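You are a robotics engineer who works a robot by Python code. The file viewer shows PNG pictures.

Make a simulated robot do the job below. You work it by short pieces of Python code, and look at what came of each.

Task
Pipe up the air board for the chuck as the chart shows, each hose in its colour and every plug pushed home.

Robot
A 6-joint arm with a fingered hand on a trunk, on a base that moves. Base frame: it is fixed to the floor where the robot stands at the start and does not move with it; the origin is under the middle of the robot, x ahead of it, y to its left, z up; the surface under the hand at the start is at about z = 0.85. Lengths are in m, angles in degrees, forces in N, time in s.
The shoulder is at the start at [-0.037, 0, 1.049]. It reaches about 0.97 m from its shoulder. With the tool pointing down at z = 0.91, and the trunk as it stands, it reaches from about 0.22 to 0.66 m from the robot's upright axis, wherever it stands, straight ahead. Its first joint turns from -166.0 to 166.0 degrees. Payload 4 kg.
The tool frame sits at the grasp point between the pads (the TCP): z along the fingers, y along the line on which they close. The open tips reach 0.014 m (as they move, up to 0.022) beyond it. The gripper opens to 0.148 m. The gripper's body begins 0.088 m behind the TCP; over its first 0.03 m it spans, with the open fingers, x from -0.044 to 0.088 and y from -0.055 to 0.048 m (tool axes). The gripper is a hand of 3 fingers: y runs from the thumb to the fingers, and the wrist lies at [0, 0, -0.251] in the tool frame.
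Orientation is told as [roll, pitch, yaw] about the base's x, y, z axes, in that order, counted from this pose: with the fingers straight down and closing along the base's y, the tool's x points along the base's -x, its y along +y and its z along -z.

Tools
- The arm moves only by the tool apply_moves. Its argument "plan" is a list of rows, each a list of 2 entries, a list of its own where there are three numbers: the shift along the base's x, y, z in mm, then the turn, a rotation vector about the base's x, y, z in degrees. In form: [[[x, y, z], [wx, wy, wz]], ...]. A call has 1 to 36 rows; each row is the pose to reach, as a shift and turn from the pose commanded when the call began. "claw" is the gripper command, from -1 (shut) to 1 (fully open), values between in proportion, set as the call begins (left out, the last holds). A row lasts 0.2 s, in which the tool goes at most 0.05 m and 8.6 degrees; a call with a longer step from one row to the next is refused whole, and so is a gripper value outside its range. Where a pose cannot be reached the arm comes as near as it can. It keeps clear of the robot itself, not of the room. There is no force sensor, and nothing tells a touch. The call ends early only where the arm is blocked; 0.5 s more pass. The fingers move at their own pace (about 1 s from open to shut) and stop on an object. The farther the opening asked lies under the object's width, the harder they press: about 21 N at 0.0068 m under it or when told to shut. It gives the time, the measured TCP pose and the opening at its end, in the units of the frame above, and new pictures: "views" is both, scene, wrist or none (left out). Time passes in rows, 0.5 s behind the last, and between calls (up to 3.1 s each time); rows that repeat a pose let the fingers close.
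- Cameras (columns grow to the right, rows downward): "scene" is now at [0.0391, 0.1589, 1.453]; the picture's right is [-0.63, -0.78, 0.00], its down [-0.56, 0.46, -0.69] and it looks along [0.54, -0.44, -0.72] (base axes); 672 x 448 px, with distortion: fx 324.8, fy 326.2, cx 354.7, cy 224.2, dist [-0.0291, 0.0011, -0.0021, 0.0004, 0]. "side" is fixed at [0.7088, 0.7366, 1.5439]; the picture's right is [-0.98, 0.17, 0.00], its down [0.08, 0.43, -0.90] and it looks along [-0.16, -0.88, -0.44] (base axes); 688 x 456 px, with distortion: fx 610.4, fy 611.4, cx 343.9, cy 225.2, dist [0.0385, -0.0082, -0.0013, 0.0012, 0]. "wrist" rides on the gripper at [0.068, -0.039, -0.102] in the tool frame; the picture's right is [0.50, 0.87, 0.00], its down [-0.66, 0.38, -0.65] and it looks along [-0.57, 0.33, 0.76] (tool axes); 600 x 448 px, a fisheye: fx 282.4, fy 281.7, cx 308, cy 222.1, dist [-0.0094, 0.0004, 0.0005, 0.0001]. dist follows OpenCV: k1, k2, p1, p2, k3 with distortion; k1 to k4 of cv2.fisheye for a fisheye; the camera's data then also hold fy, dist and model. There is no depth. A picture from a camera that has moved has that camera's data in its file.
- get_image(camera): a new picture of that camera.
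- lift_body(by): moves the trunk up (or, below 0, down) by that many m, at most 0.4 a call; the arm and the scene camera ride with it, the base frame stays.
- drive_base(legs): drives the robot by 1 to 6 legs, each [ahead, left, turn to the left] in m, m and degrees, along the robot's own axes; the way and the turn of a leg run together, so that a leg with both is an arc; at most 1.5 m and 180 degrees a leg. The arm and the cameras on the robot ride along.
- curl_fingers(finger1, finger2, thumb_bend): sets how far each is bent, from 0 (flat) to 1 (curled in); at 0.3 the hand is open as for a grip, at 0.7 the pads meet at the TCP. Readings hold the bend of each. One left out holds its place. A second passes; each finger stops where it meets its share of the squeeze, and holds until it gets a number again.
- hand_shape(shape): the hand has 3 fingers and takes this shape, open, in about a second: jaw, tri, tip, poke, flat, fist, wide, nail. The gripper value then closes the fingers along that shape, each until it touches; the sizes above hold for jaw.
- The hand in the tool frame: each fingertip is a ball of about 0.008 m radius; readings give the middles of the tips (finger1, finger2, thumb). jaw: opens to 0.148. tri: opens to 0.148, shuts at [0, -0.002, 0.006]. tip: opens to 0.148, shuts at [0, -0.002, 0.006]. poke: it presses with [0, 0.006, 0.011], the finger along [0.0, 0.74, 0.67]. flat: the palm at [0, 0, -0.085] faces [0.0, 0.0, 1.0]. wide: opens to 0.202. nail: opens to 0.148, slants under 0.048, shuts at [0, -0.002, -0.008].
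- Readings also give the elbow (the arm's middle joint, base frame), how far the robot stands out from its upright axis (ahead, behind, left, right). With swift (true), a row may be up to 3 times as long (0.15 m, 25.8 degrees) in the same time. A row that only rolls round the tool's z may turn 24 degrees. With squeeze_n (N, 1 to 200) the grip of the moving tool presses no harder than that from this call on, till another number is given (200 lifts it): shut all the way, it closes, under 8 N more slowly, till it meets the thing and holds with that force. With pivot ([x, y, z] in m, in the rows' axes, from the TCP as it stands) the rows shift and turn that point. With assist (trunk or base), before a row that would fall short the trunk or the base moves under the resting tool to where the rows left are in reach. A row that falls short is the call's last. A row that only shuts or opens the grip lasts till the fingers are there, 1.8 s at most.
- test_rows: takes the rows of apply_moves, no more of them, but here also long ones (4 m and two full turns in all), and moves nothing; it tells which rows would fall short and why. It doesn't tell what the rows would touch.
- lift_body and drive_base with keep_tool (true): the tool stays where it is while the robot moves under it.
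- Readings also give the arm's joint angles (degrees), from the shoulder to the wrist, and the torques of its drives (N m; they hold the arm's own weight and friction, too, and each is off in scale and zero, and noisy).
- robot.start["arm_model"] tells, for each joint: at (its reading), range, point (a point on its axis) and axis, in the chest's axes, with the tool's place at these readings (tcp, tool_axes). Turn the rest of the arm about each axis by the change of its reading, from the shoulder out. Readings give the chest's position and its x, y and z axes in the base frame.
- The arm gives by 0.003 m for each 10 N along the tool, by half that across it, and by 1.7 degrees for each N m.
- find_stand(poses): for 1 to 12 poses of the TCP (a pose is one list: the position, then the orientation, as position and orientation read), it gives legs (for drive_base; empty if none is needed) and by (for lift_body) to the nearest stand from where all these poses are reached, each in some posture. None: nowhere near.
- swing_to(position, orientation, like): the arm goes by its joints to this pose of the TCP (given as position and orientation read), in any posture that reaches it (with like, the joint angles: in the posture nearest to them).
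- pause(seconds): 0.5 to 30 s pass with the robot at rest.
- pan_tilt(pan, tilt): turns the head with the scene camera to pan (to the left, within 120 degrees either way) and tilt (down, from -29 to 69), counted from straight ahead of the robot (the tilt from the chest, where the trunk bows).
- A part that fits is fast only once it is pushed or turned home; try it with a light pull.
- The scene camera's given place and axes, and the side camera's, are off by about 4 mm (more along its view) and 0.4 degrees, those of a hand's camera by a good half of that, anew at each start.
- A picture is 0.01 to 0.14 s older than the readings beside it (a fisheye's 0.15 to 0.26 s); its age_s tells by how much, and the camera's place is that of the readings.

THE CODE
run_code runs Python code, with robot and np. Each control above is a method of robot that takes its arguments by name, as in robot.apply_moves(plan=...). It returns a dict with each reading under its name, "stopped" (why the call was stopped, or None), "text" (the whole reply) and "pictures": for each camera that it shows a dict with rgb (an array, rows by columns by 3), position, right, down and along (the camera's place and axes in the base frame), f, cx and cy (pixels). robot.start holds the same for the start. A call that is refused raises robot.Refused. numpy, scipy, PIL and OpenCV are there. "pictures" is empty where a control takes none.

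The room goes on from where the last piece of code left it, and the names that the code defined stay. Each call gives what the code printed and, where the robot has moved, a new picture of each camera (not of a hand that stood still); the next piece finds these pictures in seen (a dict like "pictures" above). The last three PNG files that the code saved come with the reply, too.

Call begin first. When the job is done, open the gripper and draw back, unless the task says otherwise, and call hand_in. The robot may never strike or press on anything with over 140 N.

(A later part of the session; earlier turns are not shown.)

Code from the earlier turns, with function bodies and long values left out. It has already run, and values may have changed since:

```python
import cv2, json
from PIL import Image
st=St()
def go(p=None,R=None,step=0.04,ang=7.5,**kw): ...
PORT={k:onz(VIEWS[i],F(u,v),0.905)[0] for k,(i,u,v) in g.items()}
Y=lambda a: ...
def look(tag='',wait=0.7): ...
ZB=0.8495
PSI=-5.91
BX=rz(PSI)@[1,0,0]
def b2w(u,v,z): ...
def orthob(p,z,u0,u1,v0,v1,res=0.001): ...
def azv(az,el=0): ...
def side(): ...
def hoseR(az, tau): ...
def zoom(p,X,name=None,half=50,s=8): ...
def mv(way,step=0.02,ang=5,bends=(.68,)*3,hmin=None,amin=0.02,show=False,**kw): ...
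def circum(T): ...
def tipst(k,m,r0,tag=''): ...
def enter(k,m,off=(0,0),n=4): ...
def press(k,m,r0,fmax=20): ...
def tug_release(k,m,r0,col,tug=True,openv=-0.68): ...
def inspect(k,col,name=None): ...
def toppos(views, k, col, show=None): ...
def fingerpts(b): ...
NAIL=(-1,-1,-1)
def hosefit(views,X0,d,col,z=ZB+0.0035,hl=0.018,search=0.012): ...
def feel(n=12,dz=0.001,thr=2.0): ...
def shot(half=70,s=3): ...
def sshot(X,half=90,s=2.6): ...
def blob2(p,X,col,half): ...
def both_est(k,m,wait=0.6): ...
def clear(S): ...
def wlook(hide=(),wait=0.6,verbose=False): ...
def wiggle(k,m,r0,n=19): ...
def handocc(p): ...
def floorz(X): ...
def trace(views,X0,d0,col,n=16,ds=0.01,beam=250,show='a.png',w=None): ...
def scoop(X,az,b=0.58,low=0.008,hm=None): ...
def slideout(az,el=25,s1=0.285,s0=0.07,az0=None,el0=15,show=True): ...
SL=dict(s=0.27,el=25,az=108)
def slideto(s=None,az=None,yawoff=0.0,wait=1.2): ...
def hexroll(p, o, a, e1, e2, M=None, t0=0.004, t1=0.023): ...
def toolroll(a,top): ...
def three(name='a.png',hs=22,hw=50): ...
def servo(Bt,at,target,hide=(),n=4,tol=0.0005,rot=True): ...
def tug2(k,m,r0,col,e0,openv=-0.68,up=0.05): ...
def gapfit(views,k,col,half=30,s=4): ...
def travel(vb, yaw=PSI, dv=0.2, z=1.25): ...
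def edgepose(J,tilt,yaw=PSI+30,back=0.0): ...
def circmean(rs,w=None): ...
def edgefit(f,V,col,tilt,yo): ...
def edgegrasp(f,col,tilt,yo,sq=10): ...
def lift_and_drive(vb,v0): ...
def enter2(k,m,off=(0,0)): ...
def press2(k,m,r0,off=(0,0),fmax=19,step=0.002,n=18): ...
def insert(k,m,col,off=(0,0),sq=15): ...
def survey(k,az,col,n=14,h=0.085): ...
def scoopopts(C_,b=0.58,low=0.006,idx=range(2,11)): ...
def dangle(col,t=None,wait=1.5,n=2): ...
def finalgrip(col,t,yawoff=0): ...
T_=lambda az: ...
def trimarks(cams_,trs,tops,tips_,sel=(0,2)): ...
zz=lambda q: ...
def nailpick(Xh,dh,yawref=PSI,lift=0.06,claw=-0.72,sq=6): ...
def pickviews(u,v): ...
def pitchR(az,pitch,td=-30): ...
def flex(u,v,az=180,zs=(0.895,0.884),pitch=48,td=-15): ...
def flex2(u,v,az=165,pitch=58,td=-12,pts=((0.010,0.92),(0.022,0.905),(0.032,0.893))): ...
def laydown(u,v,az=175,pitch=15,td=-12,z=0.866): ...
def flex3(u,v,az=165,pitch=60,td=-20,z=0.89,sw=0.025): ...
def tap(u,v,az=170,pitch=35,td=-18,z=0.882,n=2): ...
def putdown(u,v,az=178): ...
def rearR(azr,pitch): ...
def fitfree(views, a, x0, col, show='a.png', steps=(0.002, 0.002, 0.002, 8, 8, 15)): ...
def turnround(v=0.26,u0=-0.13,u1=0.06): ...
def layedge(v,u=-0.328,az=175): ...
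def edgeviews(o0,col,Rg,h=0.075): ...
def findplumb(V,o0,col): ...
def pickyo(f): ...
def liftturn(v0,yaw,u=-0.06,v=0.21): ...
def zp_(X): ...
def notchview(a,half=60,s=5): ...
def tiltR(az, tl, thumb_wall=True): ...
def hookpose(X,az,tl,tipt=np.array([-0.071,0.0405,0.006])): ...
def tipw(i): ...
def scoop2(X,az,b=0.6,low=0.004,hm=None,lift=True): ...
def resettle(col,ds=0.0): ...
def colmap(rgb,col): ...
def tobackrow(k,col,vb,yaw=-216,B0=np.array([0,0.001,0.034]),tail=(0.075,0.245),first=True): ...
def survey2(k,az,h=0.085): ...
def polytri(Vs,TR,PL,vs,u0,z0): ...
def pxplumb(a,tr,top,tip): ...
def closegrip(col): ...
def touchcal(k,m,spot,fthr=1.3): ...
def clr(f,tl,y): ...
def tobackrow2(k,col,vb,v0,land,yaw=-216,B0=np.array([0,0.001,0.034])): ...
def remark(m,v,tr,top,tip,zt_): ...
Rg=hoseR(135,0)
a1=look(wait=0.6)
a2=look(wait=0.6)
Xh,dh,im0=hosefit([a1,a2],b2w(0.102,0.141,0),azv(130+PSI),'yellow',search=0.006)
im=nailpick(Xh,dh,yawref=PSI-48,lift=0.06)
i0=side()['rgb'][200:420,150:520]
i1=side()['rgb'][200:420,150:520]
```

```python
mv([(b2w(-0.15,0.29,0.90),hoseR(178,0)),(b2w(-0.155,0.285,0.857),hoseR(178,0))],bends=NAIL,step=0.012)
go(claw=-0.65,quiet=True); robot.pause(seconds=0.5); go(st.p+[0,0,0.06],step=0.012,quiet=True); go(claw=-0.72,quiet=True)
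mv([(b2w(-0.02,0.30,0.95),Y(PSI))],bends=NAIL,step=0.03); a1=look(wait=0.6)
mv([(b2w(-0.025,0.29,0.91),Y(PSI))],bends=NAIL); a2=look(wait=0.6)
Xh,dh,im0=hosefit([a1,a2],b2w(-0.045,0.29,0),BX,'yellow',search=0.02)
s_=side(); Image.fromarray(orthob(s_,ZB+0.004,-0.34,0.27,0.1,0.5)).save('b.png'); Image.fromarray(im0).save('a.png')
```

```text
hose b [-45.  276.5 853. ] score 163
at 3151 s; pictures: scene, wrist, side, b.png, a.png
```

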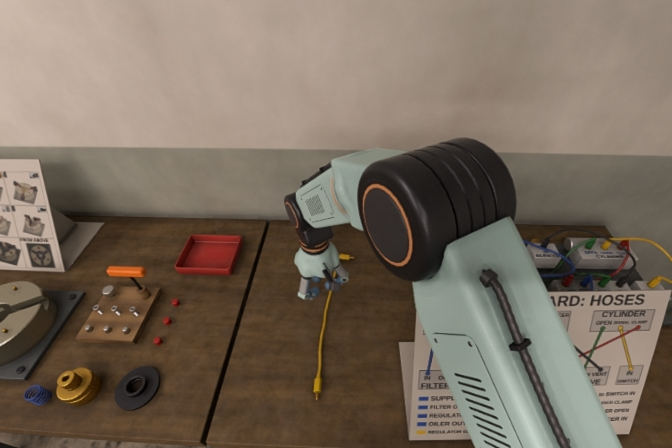

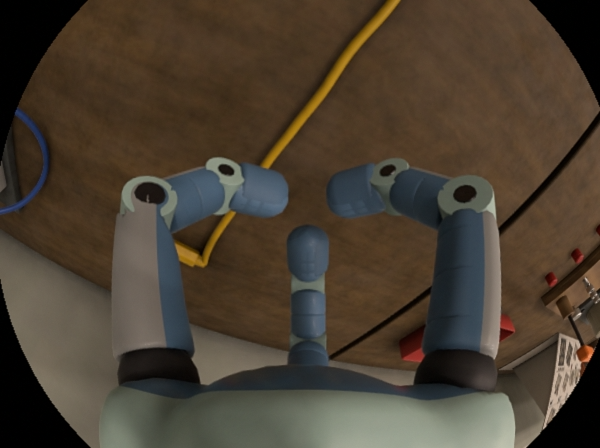

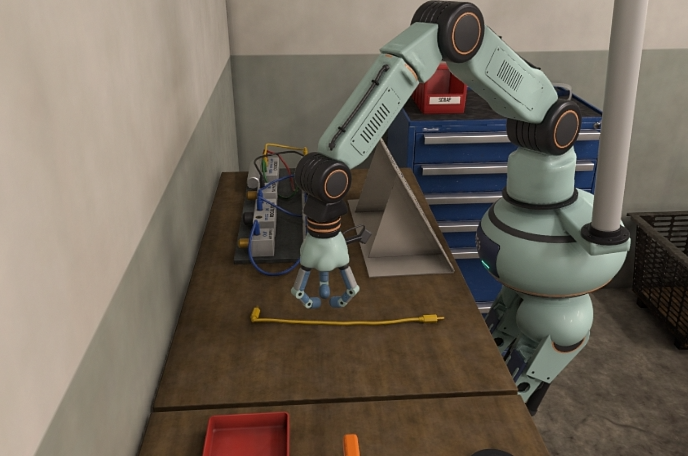

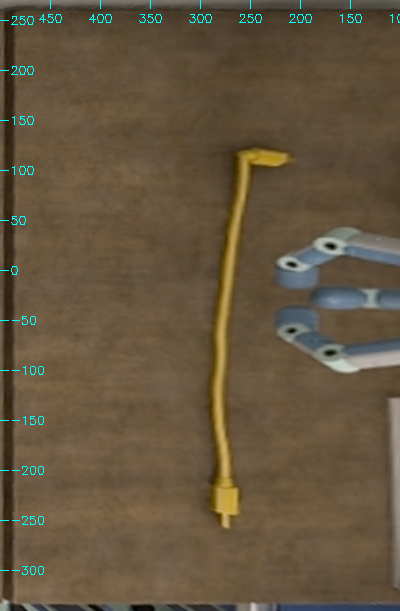

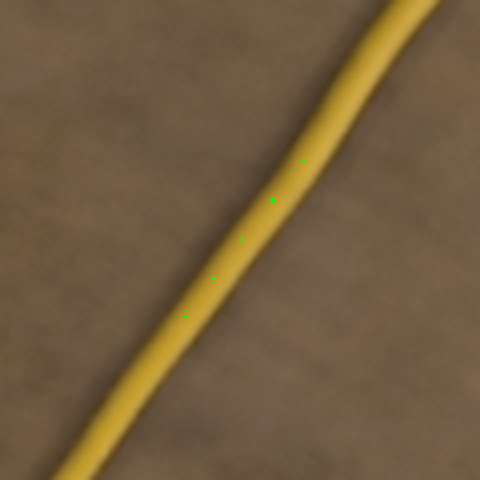

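```python
im=nailpick(Xh,dh,yawref=PSI,lift=0.017,sq=5); Image.fromarray(im).save('a.png')
go(st.p-[0,0,0.008],quiet=True); z_=st.p[2]
mv([(b2w(-0.025,0.40,z_),Y(PSI)),(b2w(-0.02,0.335,z_),Y(PSI))],bends=NAIL,step=0.012,show=True,hmin={'bench':-0.002})
go(st.p-[0,0,0.004],quiet=True); go(claw=-0.65,quiet=True); robot.pause(seconds=0.5); go(st.p+[0,0,0.07],step=0.012,quiet=True); go(claw=-0.72,quiet=True)
s_=side(); Image.fromarray(orthob(s_,ZB+0.004,-0.34,0.27,0.1,0.5)).save('b.png')
```

```text
feel steps 6 F 2.8 tcp z 1.0
[[9.4, 5.8, -6.5], [-7.7, 6.5, -8.7], [-0.2, -10.5, -6.2]] 0.0022
end [-33.  52.   0.  77.  -4.  46. -52.] e 0.0000 marg [126.  60.  60. 159.  63. 120.] min|J6| 40 jump 6 arm {} hand {'bench': 9}
at 3175 s; pictures: scene, wrist, side, a.png, b.png
```

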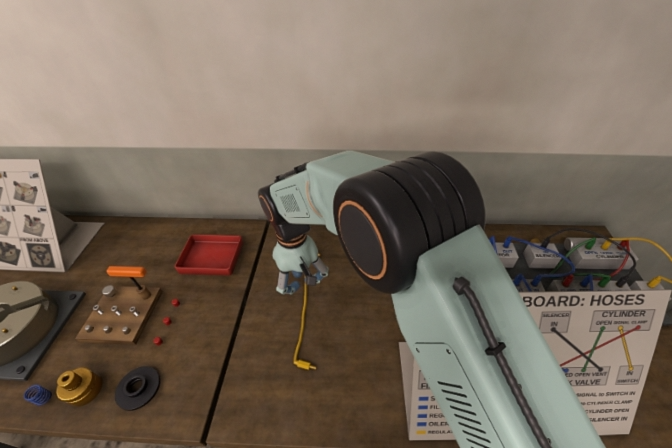

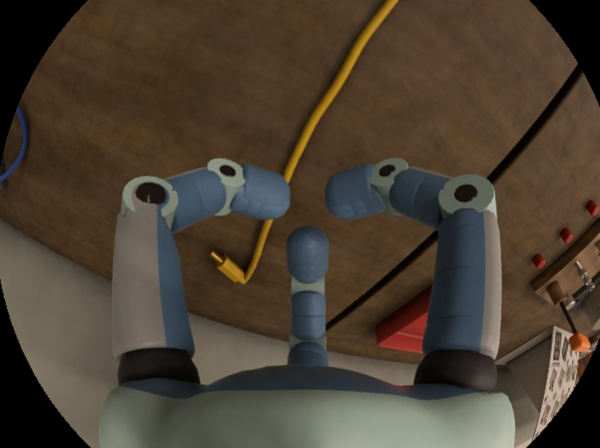

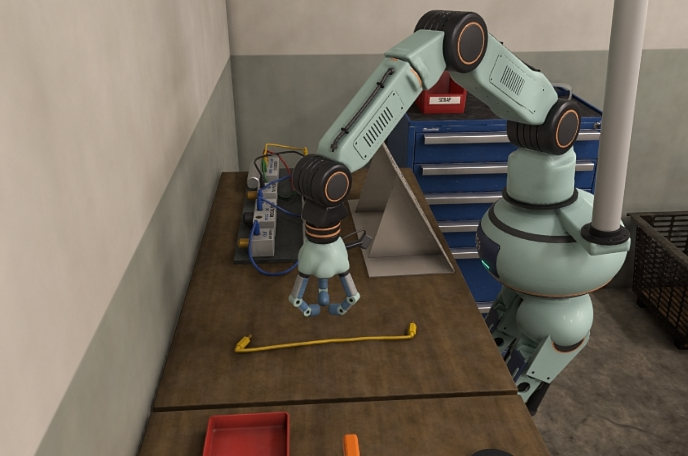

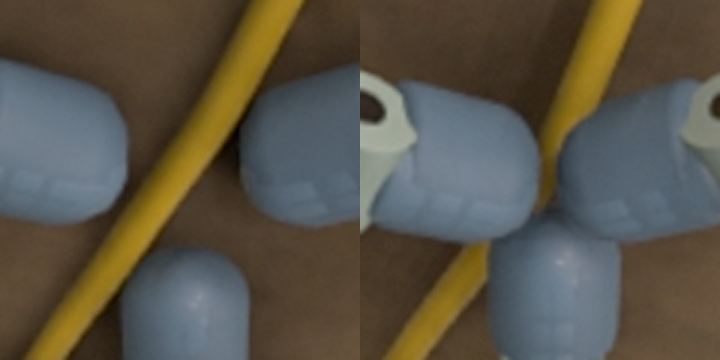

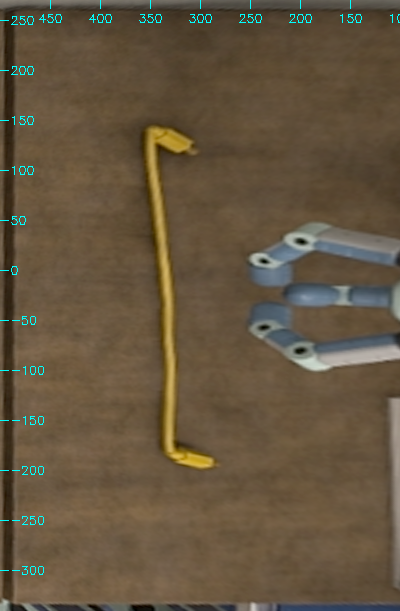

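```python
mv([(b2w(-0.11,0.34,0.95),Y(PSI))],bends=NAIL,step=0.03); a1=look(wait=0.6)
mv([(b2w(-0.115,0.33,0.91),Y(PSI))],bends=NAIL); a2=look(wait=0.6)
Xh,dh,im0=hosefit([a1,a2],b2w(-0.131,0.332,0),BX,'yellow',search=0.01)
Image.fromarray(np.hstack([orthob(p,ZB+0.004,-0.26,-0.04,0.22,0.42,res=0.0005) for p in (a1,a2)])).save('b.png')
im=nailpick(Xh,dh,yawref=PSI,lift=0.06); Image.fromarray(im).save('c.png')
layedge(0.33,u=-0.33)
o0=b2w(-0.38,0.33,0.804)
V=edgeviews(o0,'yellow',Y(PSI+30)); f=findplumb(V,o0,'yellow'); f=edgefit(f,V,'yellow',8,30); print(pickyo(f))
```

```text
hose b [-131.   330.2  853. ] score 165
feel steps 7 F 2.8 tcp z -0.1
[[9.6, 5.7, -7.1], [-8.3, 5.0, -7.7], [0.2, -9.4, -7.2]] 0.0007
end [-59.  32.   0. 126. -15.  19. -10.] e 0.0000 marg [104.  83.  20. 149.  79. 137.] min|J6| 19 jump 4 arm {} hand {'bench': 20}
plumb o b [-381.1  333.4  796.9] roll 26 tilt [] score 1054
plumb o b [-380.7  333.4  797. ] roll 20 tilt [] score 1796
rolls [(24, 0.21736498332749762), (26, 0.18192272208164062), (20, 0.21692012499707722)]
flat az 23 -> yaw offset 53
tilt 14 yo 53 clear 5
(14, np.float64(52.66052776615996))
at 3221 s; pictures: scene, wrist, side, b.png, c.png, a.png
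```

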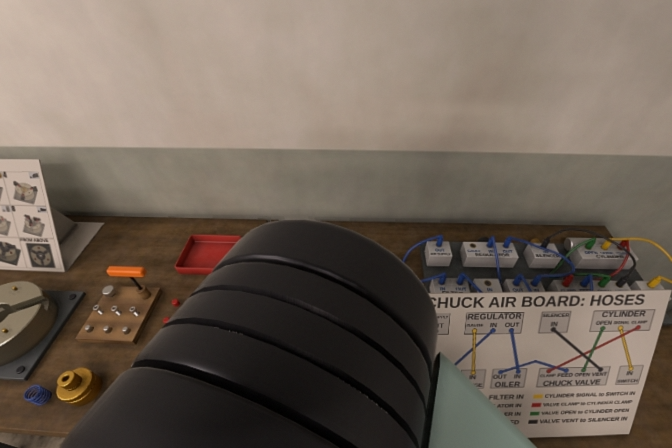

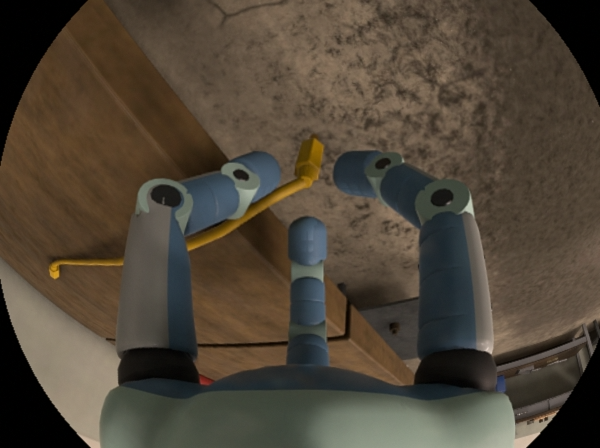

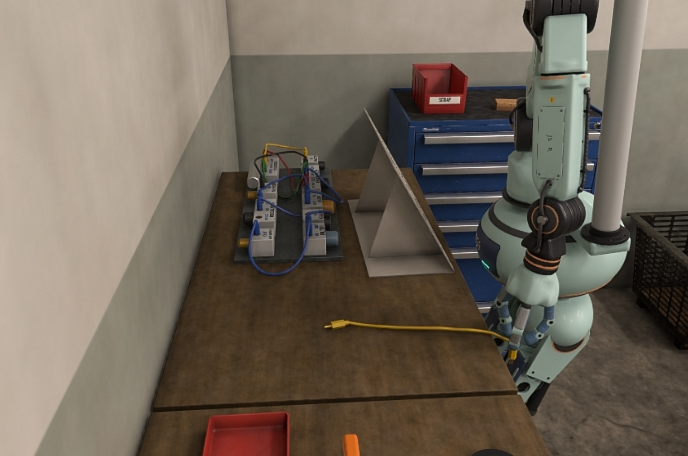

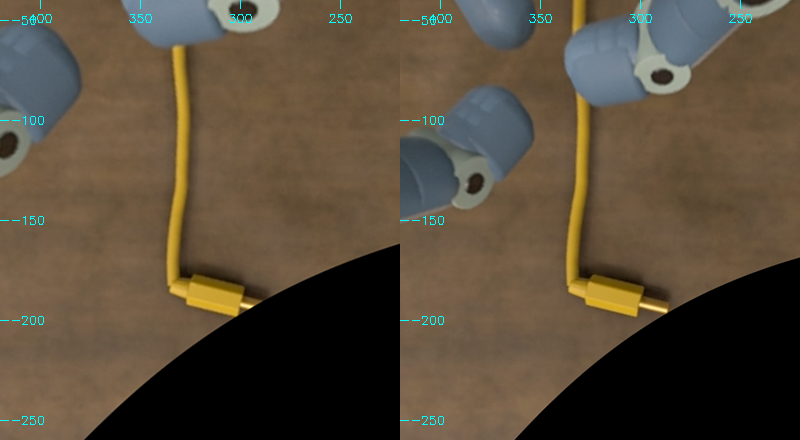

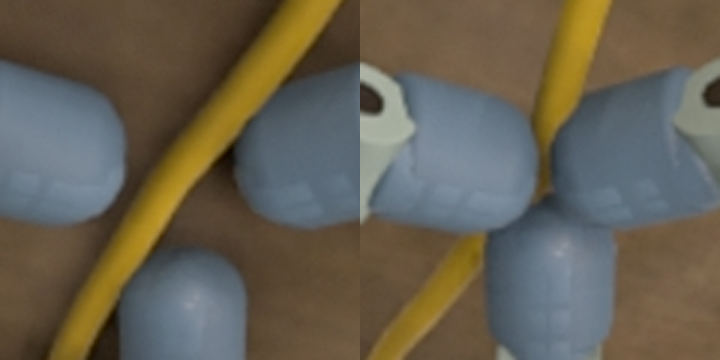

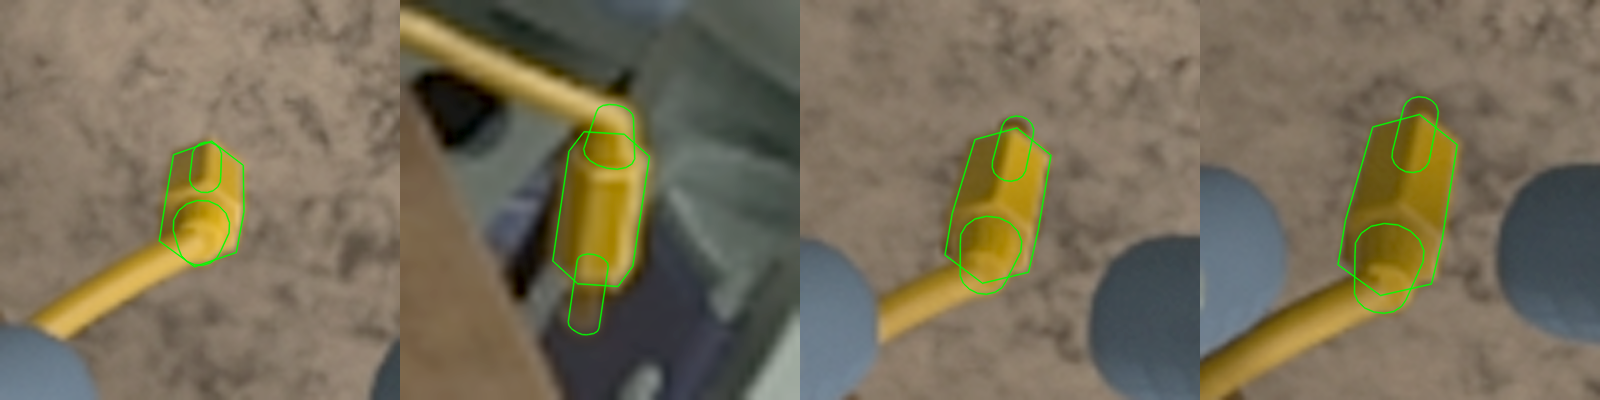

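```python
tl,yo=13,49; print(clr(f,tl,yo))
mv([edgepose(f['o']+[0,0,.0335],tl,PSI+yo,.035)],bends=(.62,)*3,step=0.012,ang=5)
m=edgegrasp(f,'yellow',tl,yo)
```

```text
5.8
end [-73.  41.   0. 131. -81.  18.  16.] e 0.0000 marg [ 91.  77.  16.  83.  97. 156.] min|J6| 18 jump 0 arm {} hand {'bench': 6}
[[12.0, 6.4, 8.0], [-11.1, 4.9, 5.4], [-0.6, -9.6, 4.8]] 0.0075
[[12.4, 5.8, 5.4], [-11.9, 4.6, 6.5], [-0.3, -8.9, 5.0]] 0.0076
top [  2.    2.7 -14.6] tip [-0.4  5.  35.3] tilt x,y [-2.8  2.6] res [-0.   1.6  2.7 -0. ]
   px [314.1 224.4] [313.8 170.2] scores 0.67 0.49
at 3233 s; pictures: scene, wrist, side, a.png
```

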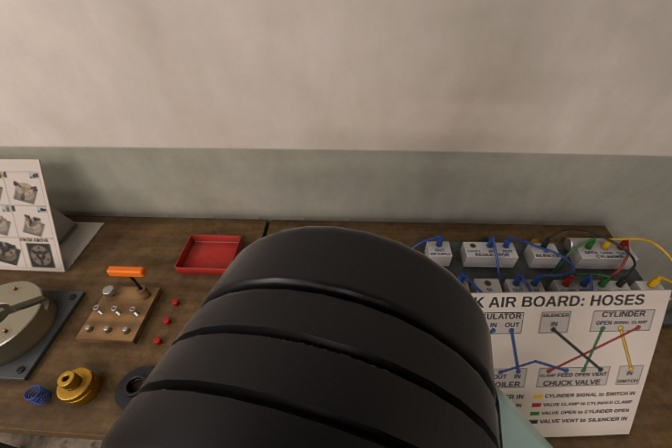

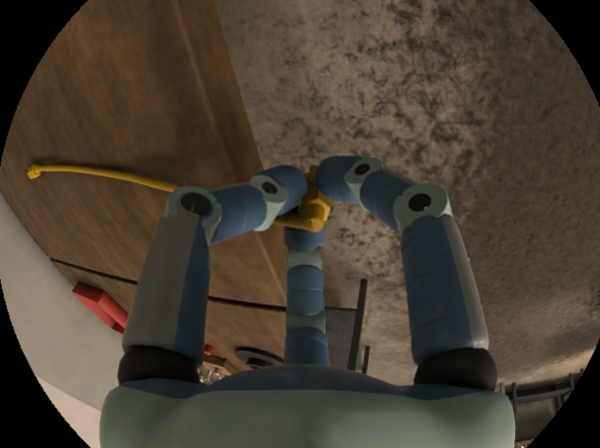

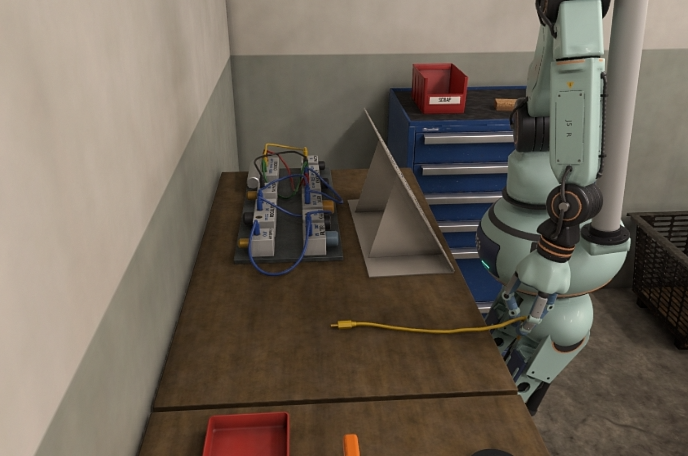

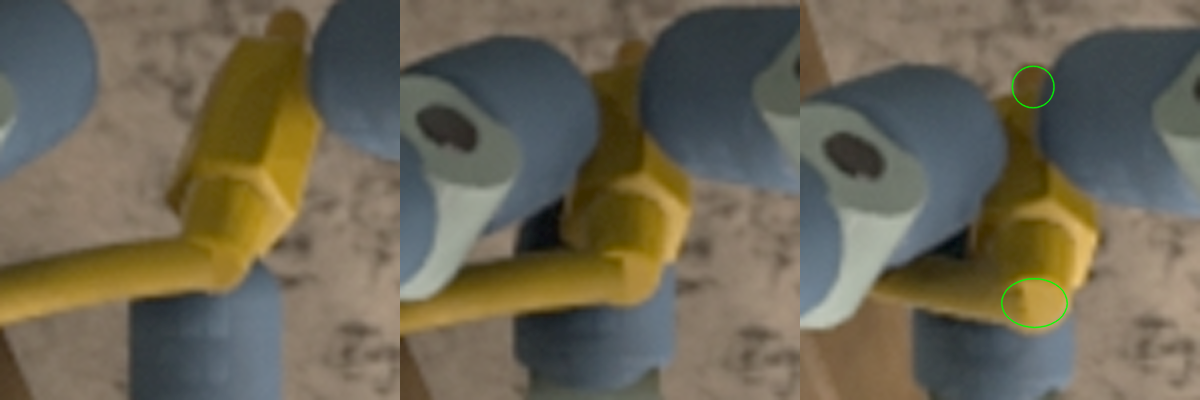

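```python
go(st.p+st.R[:,2]*0.059,step=0.008,quiet=True); robot.pause(seconds=0.5)
go(claw=-0.62,quiet=True); robot.pause(seconds=0.7); go(st.p-st.R[:,2]*0.04,step=0.008,quiet=True)
V=edgeviews(f['o'],'yellow',Y(PSI+30)); f=findplumb(V,f['o'],'yellow'); f=edgefit(f,V,'yellow',8,30); print(pickyo(f))
```

```text
plumb o b [-382.5  343.5  793.6] roll 41 tilt [] score 1144
plumb o b [-382.4  343.2  793.7] roll 41 tilt [] score 1980
rolls [(42, 0.22619019825472195), (46, 0.23080825781114417), (48, 0.25042329918121825)]
flat az 46 -> yaw offset 16
tilt 10 yo 16 clear 7
(10, np.float64(16.354178564629393))
at 3248 s; pictures: scene, wrist, side, a.png
```

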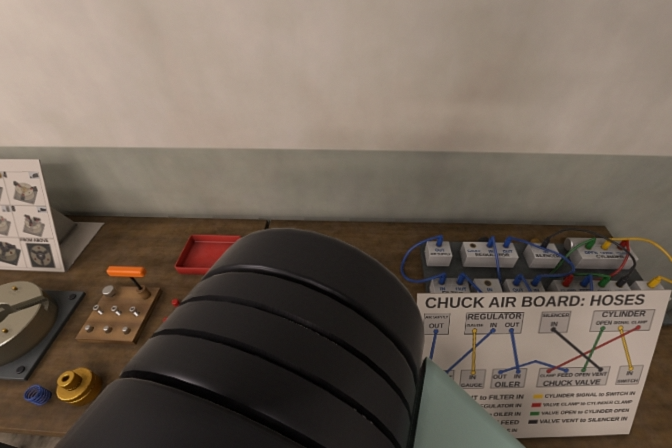

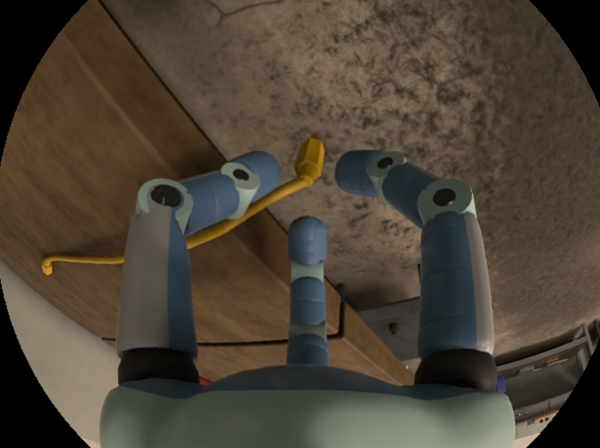

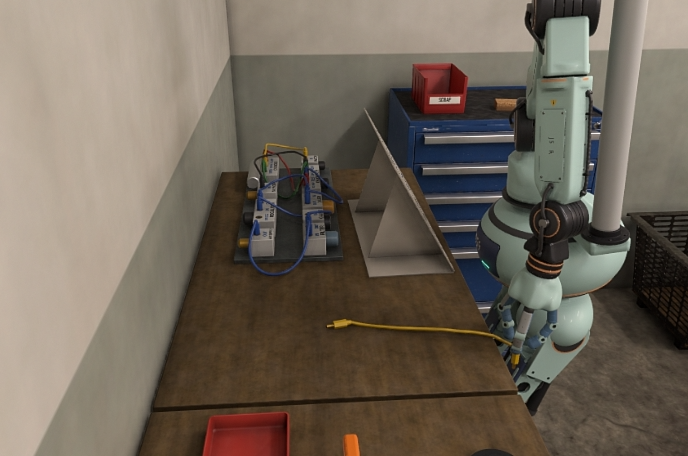

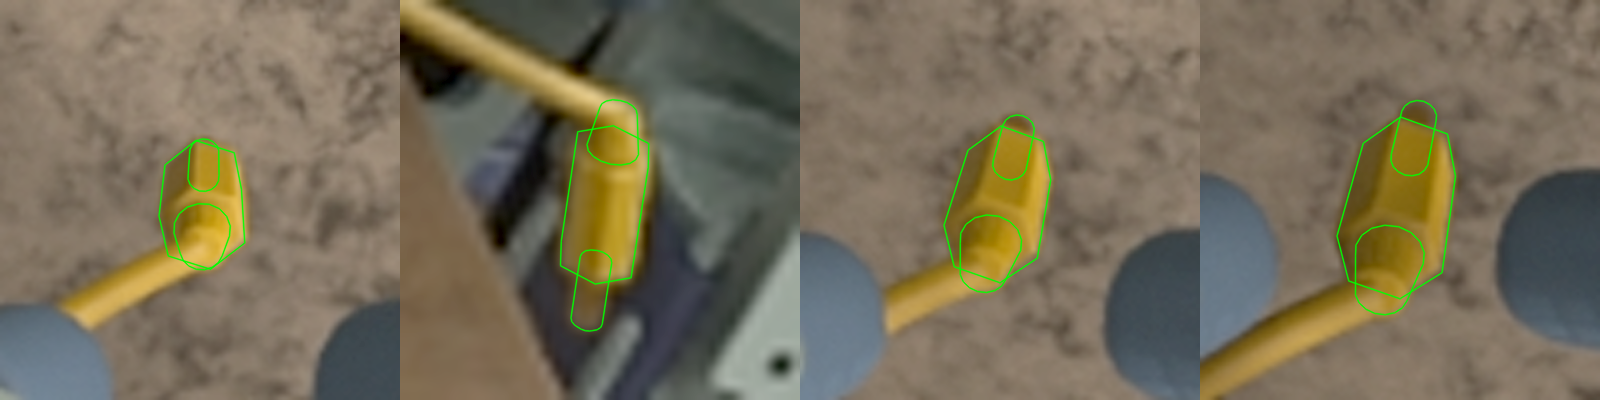

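```python
tl,yo=10,16
mv([edgepose(f['o']+[0,0,.0335],tl,PSI+yo,.035)],bends=(.62,)*3,step=0.012,ang=5)
m=edgegrasp(f,'yellow',tl,yo)
```

```text
end [-72.  42.   0. 129. -73.  16.  39.] e 0.0000 marg [ 92.  76.  18.  91.  99. 133.] min|J6| 16 jump 0 arm {} hand {'bench': 7}
[[11.4, 7.2, 6.0], [-11.2, 6.4, 5.4], [0.2, -10.4, 5.9]] 0.0097
[[10.8, 7.1, 4.2], [-11.2, 6.4, 5.4], [0.1, -10.5, 5.9]] 0.0085
top [  0.8   1.5 -16.4] tip [-0.   3.4 33.5] tilt x,y [-1.   2.2] res [ 0.   1.   1.9 -0.1]
   px [310.3 228.2] [311.8 170.1] scores 0.74 0.65
at 3260 s; pictures: scene, wrist, side, a.png
```

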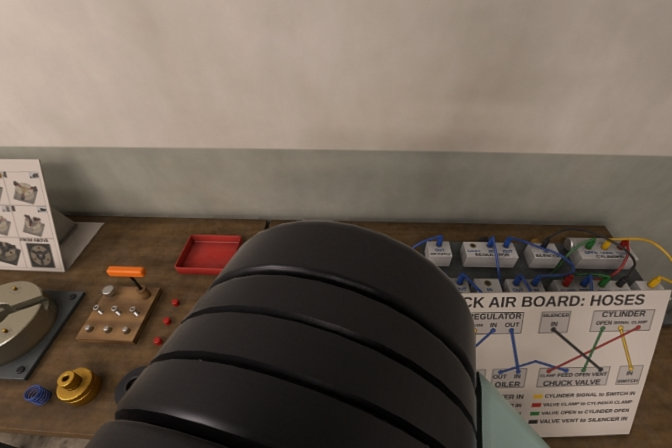

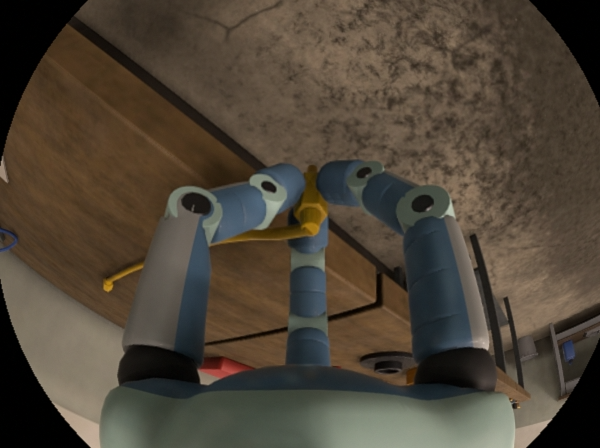

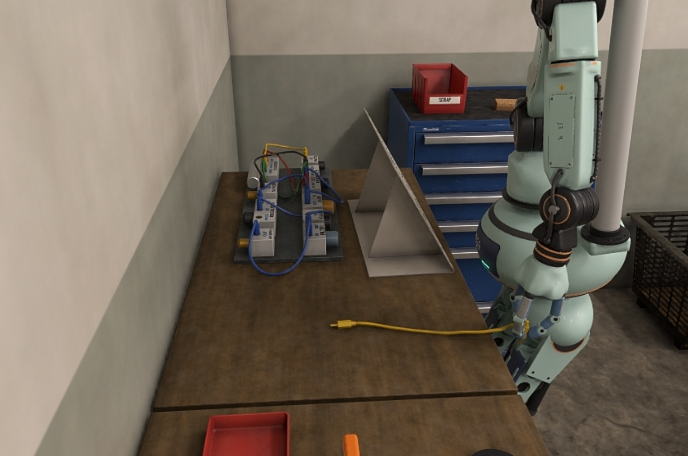

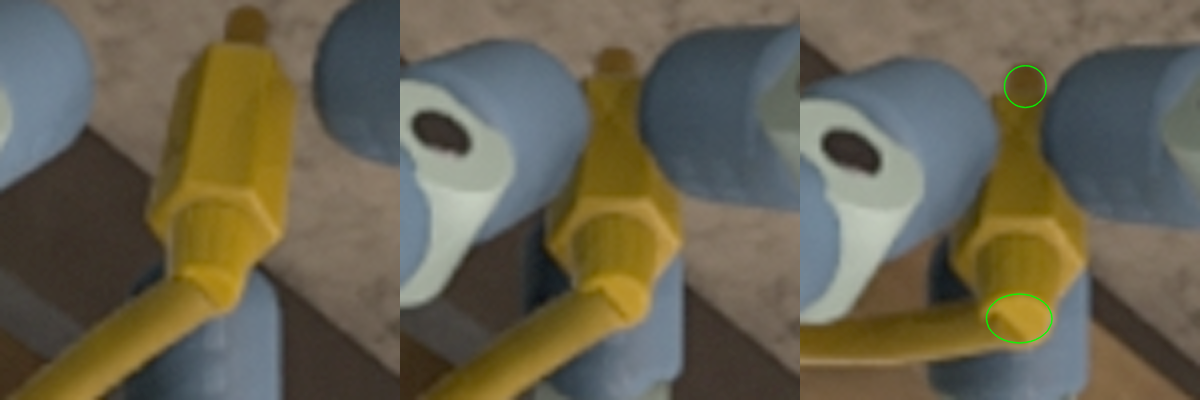

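```python
m=tobackrow2('RG','yellow',-0.08,0.343,(-0.07,0.13),B0=np.array([0,0.003,0.0335]))
cams_,trs=three()
```

```text
base [-0.5039 -0.0821] -4.2 tcp [-0.0634  0.171   1.3193] [-29.5, 19.1, 0.0, 56.8, -2.6, 99.3, -59.4]
end [-21.  14.   0.  63.  -2.  97. 143.] e 0.0000 marg [135.  98.  55. 161.  16.  29.] min|J6| 97 jump 6 arm {} hand {}
end [-21.  13.   0.  83.  -2.  79. 143.] e 0.0000 marg [143.  97.  64. 162.  23.  29.] min|J6| 79 jump 5 arm {} hand {}
end [  4.  44.   0.  68.   0.  62. 118.] e 0.0000 marg [145.  74.  63. 162.  38.  31.] min|J6| 62 jump 3 arm {} hand {'plugs': 38}
top [  1.    0.9 -17.7] tip [ 0.3  3.5 32.2] tilt x,y [-0.9  2.9] res [ 0.   0.9  1.7 -0.1]
   px [309.3 229.5] [312.2 171. ] scores 0.82 0.63
at 3291 s; pictures: scene, wrist, side, c.png, b.png, a.png
```

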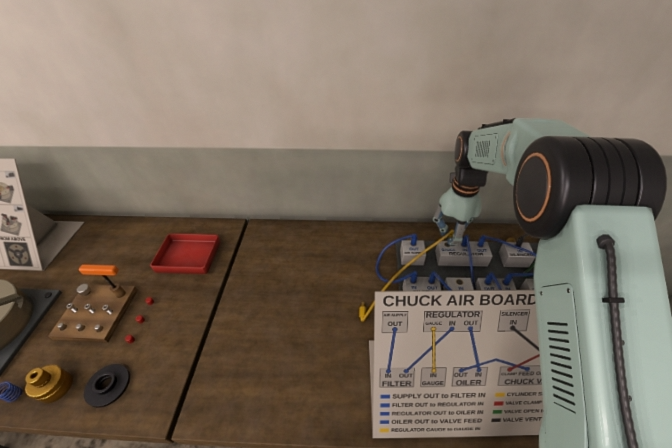

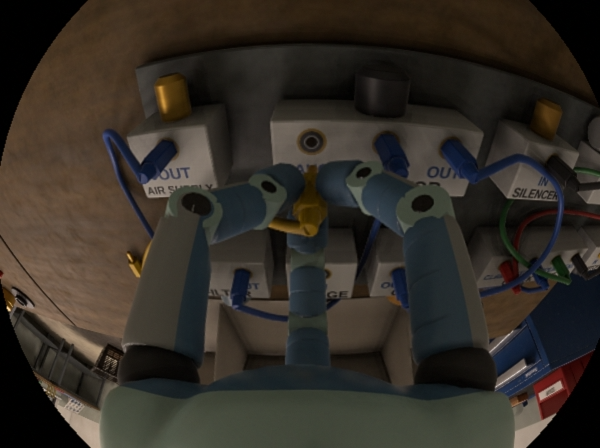

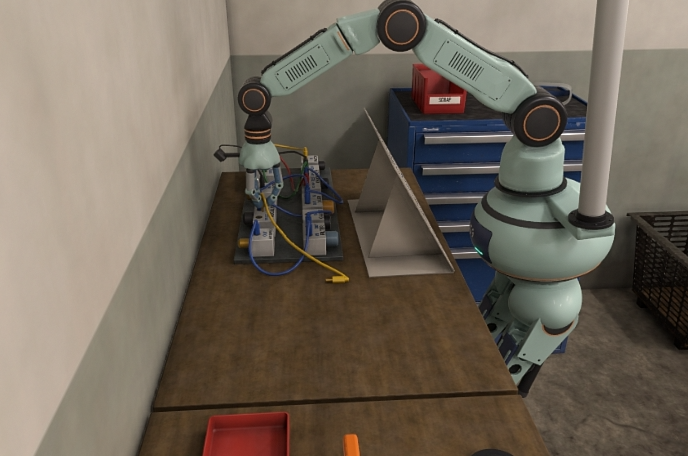

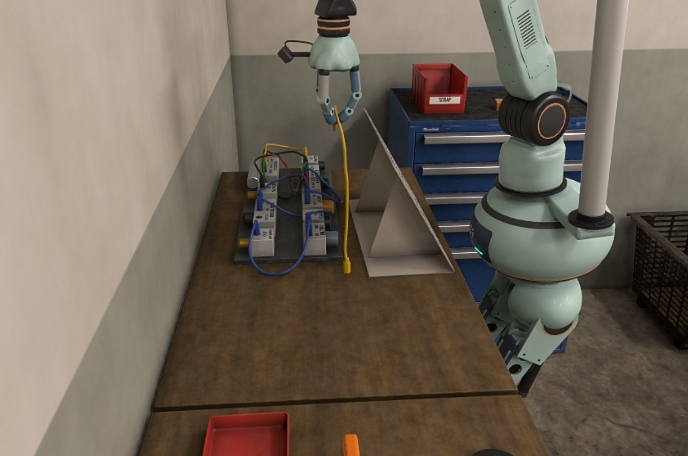

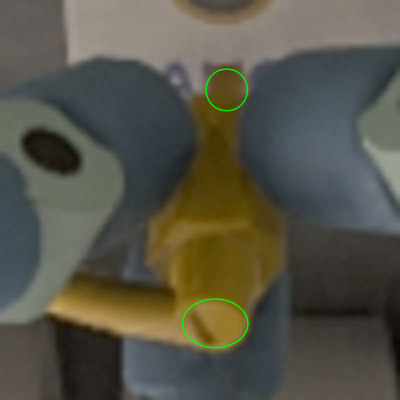

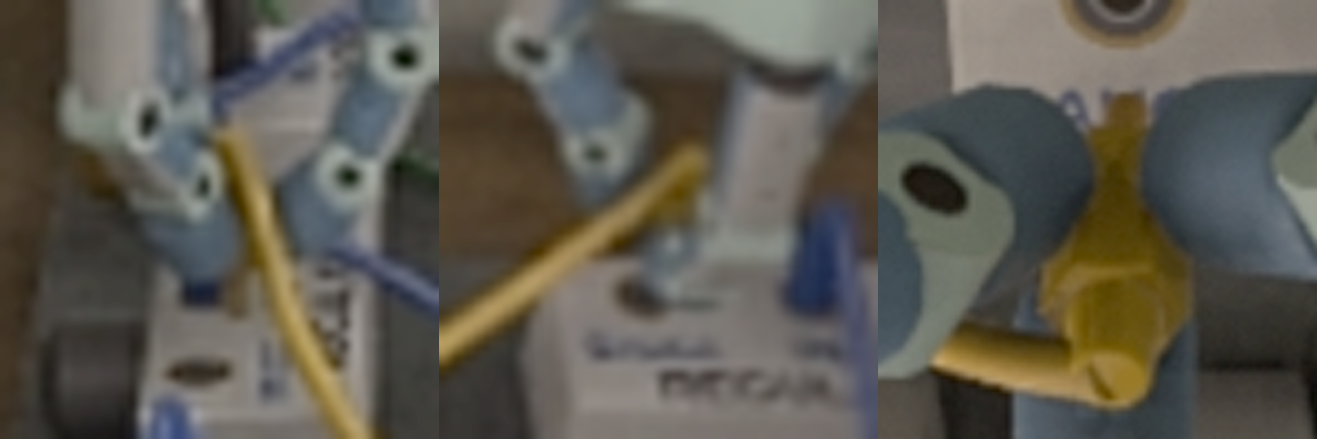

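```python
ok=insert('RG',m,'yellow')
if ok:
    Image.open('a.png').save('b.png')
    go(st.p+[0,0,0.02],quiet=True)
    C_=survey('RG',118,'yellow',n=14); scoopopts(C_,b=0.6,low=0.004,idx=range(2,14))
```

```text
servo [[-10.7, -0.5, 15.4], [0.7, -1.1, 4.3], [-0.1, 0.2, 4.6]] tilt [-0.2  0.2]
enter [([-0.9, -0.0, 0.2], -0.1), ([0.5, 0.2, -1.6], 1.2), ([-0.1, 0.2, -2.8], 2.4), ([-0.2, 0.3, -3.4], 3.4)]
press [(-5.4, 2.9), (-7.3, 3.6), (-7.6, 6.1), (-9.8, 8.2), (-10.8, 10.9), (-13.1, 9.5), (-14.9, 11.2), (-15.1, 14.2), (-15.8, 18.2), (-16.0, 20.6)] xy [0.6 0.2] open 0.0091
tug [(-15.1, 8.9), (-14.4, 6.4), (-14.1, 2.3), (-13.3, -0.0), (-13.5, -3.0), (-13.2, -6.3), (-15.0, 15.3)] HELD
RG done
trace [(120, -103, 939), (113, -85, 933), (106, -68, 926), (98, -52, 918), (89, -35, 911), (79, -19, 907), (67, -4, 902), (56, 12, 896)] score 0.87
2 [113. -85. 933.] az 115 {'blocks': 6, 'plugs': 6}
3 [109. -77. 930.] az 113 {'blocks': 2, 'plugs': 14}
4 [106. -68. 926.] az 110 {'blocks': -2, 'plugs': 22}
5 [103. -60. 922.] az 115 {'blocks': -4, 'plugs': 28}
6 [ 98. -52. 918.] az 119 {'blocks': -3, 'plugs': 19}
7 [ 94. -44. 914.] az 118 {'blocks': -11, 'plugs': 12}
8 [ 89. -35. 911.] az 119 {'blocks': -16, 'plugs': 3}
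9 [ 84. -27. 909.] az 123 {'blocks': -18, 'plugs': -9}
10 [ 79. -19. 907.] az 127 {'blocks': -20, 'plugs': -13}
11 [ 73. -11. 904.] az 127 {'blocks': -21, 'plugs': -5}
12 [ 67.  -4. 902.] az 125 {'blocks': -18, 'plugs': 1}
13 [ 62.   4. 899.] az 124 {'blocks': -14, 'bench': 28, 'plugs': 9}
at 3330 s; pictures: scene, wrist, side, b.png, a.png
```

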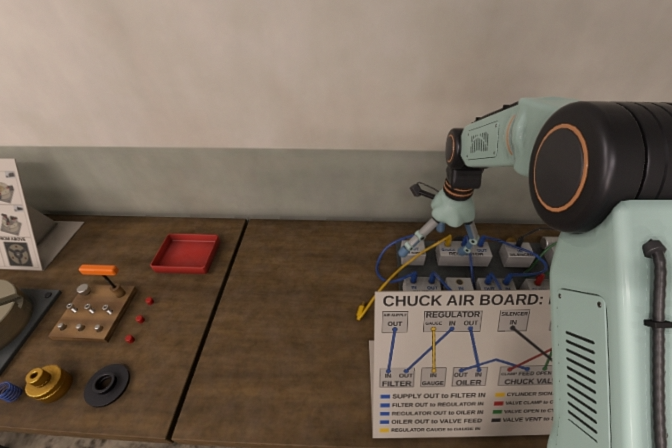

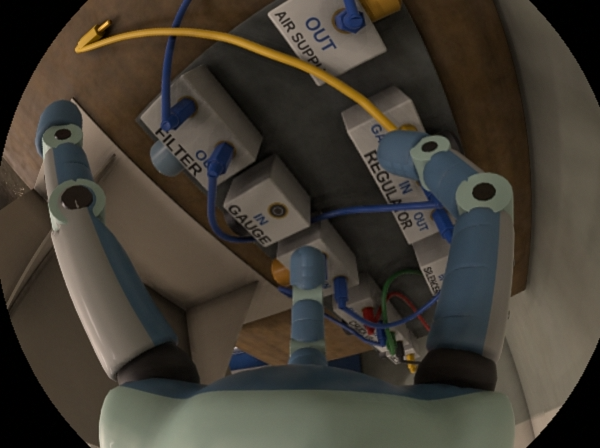

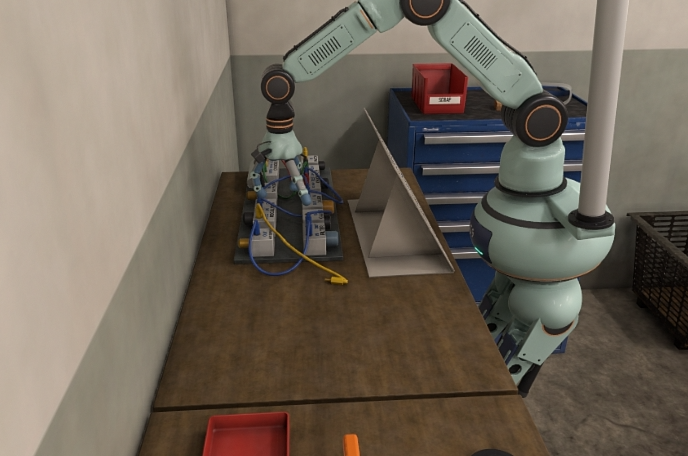

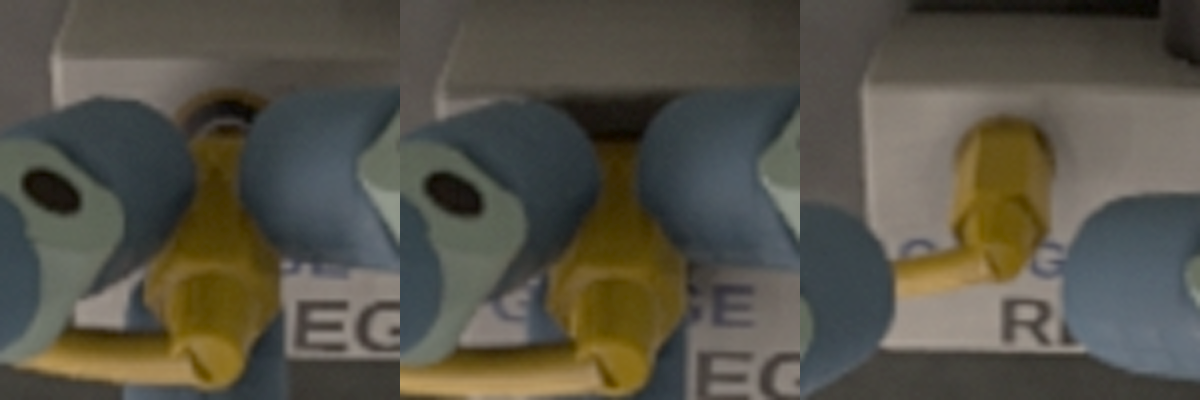

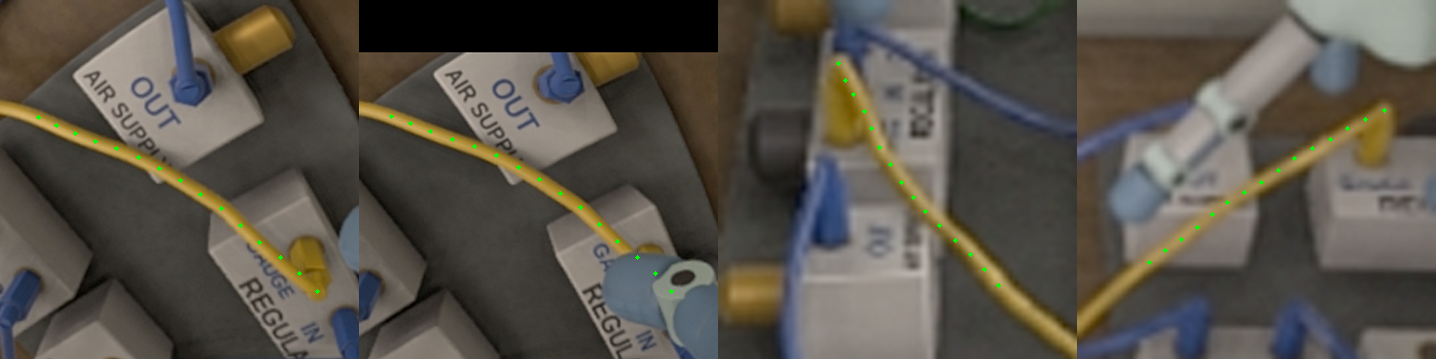

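```python
ok=scoop2(C_[3]-0.002*azv(113+PSI),113,low=0.001)
```

```text
end [ 1. 48.  0. 72.  0. 55. 68.] e 0.0000 marg [163.  70.  70. 164.  57. 104.] min|J6| 55 jump 3 arm {} hand {'blocks': 5, 'plugs': 14}
[0.7, 0.7, 0.08] [[7.6, 4.1, 5.2], [-7.4, 4.0, 6.4], [-0.4, -115.3, -16.4]]
closed
at 3339 s; pictures: scene, wrist, side, a.png
```

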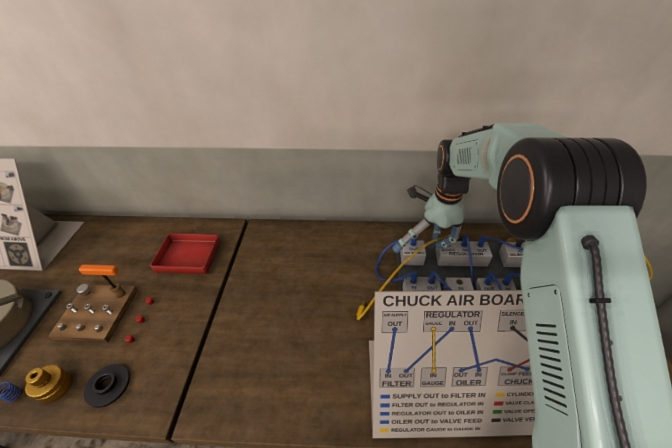

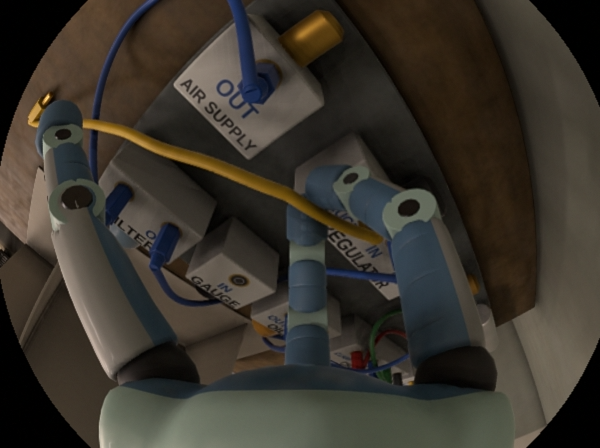

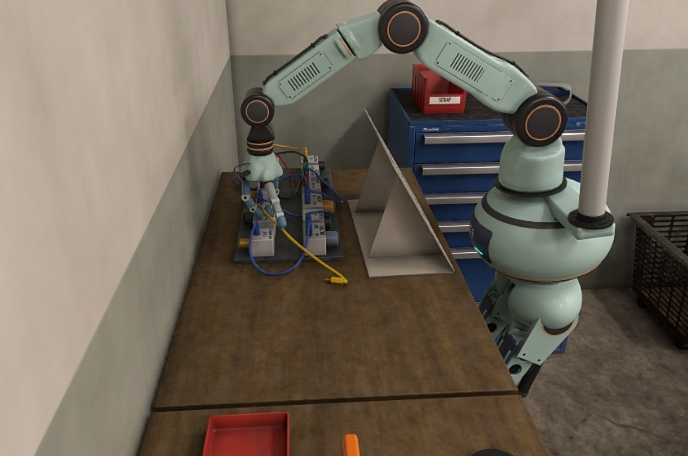

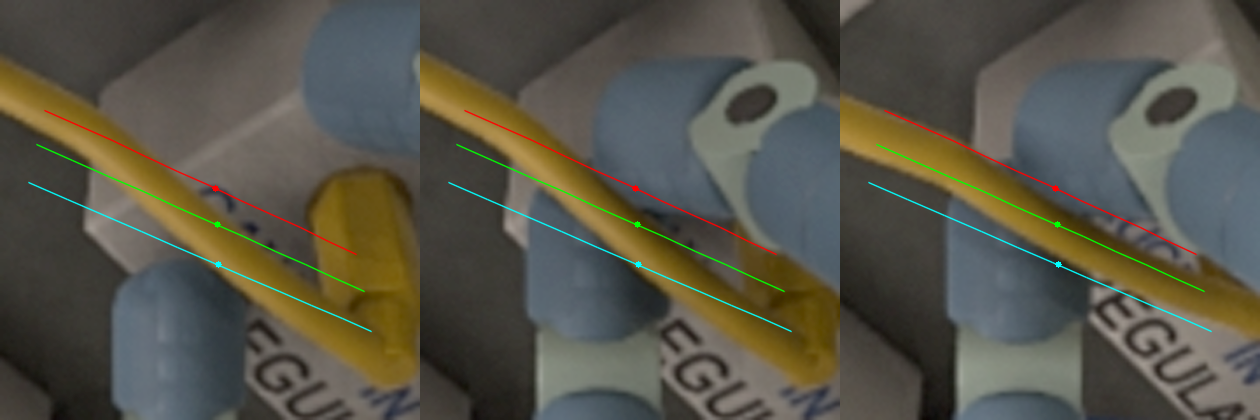

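```python
J1=PORT['RG']+[0,0,0.0345]; go(st.p+[0,0,0.008],quiet=True,step=0.008)
slideout(120,31,0.275,s0=0.06,az0=117,el0=22); SL.update(s=0.275,el=31,az=120)
slideto(0.286,wait=0.5)
t,ro=dangle('yellow',[0,-0.028,-0.016])
```

```text
end [-19.  26.   0.  86.  -2.  63.  81.] e 0.0000 marg [145.  75.  61. 162.  52.  91.] min|J6| 56 jump 3 arm {} hand {'blocks': 39, 'plugs': 29}
top in tool [  1.2 -27.5 -18.3] roll 28 score 1418
  flats at 36 q 0.21
top in tool [  0.7 -27.8 -17.8] roll 26 score 1398
  flats at 36 q 0.20
at 3352 s; pictures: scene, wrist, side, a.png
```

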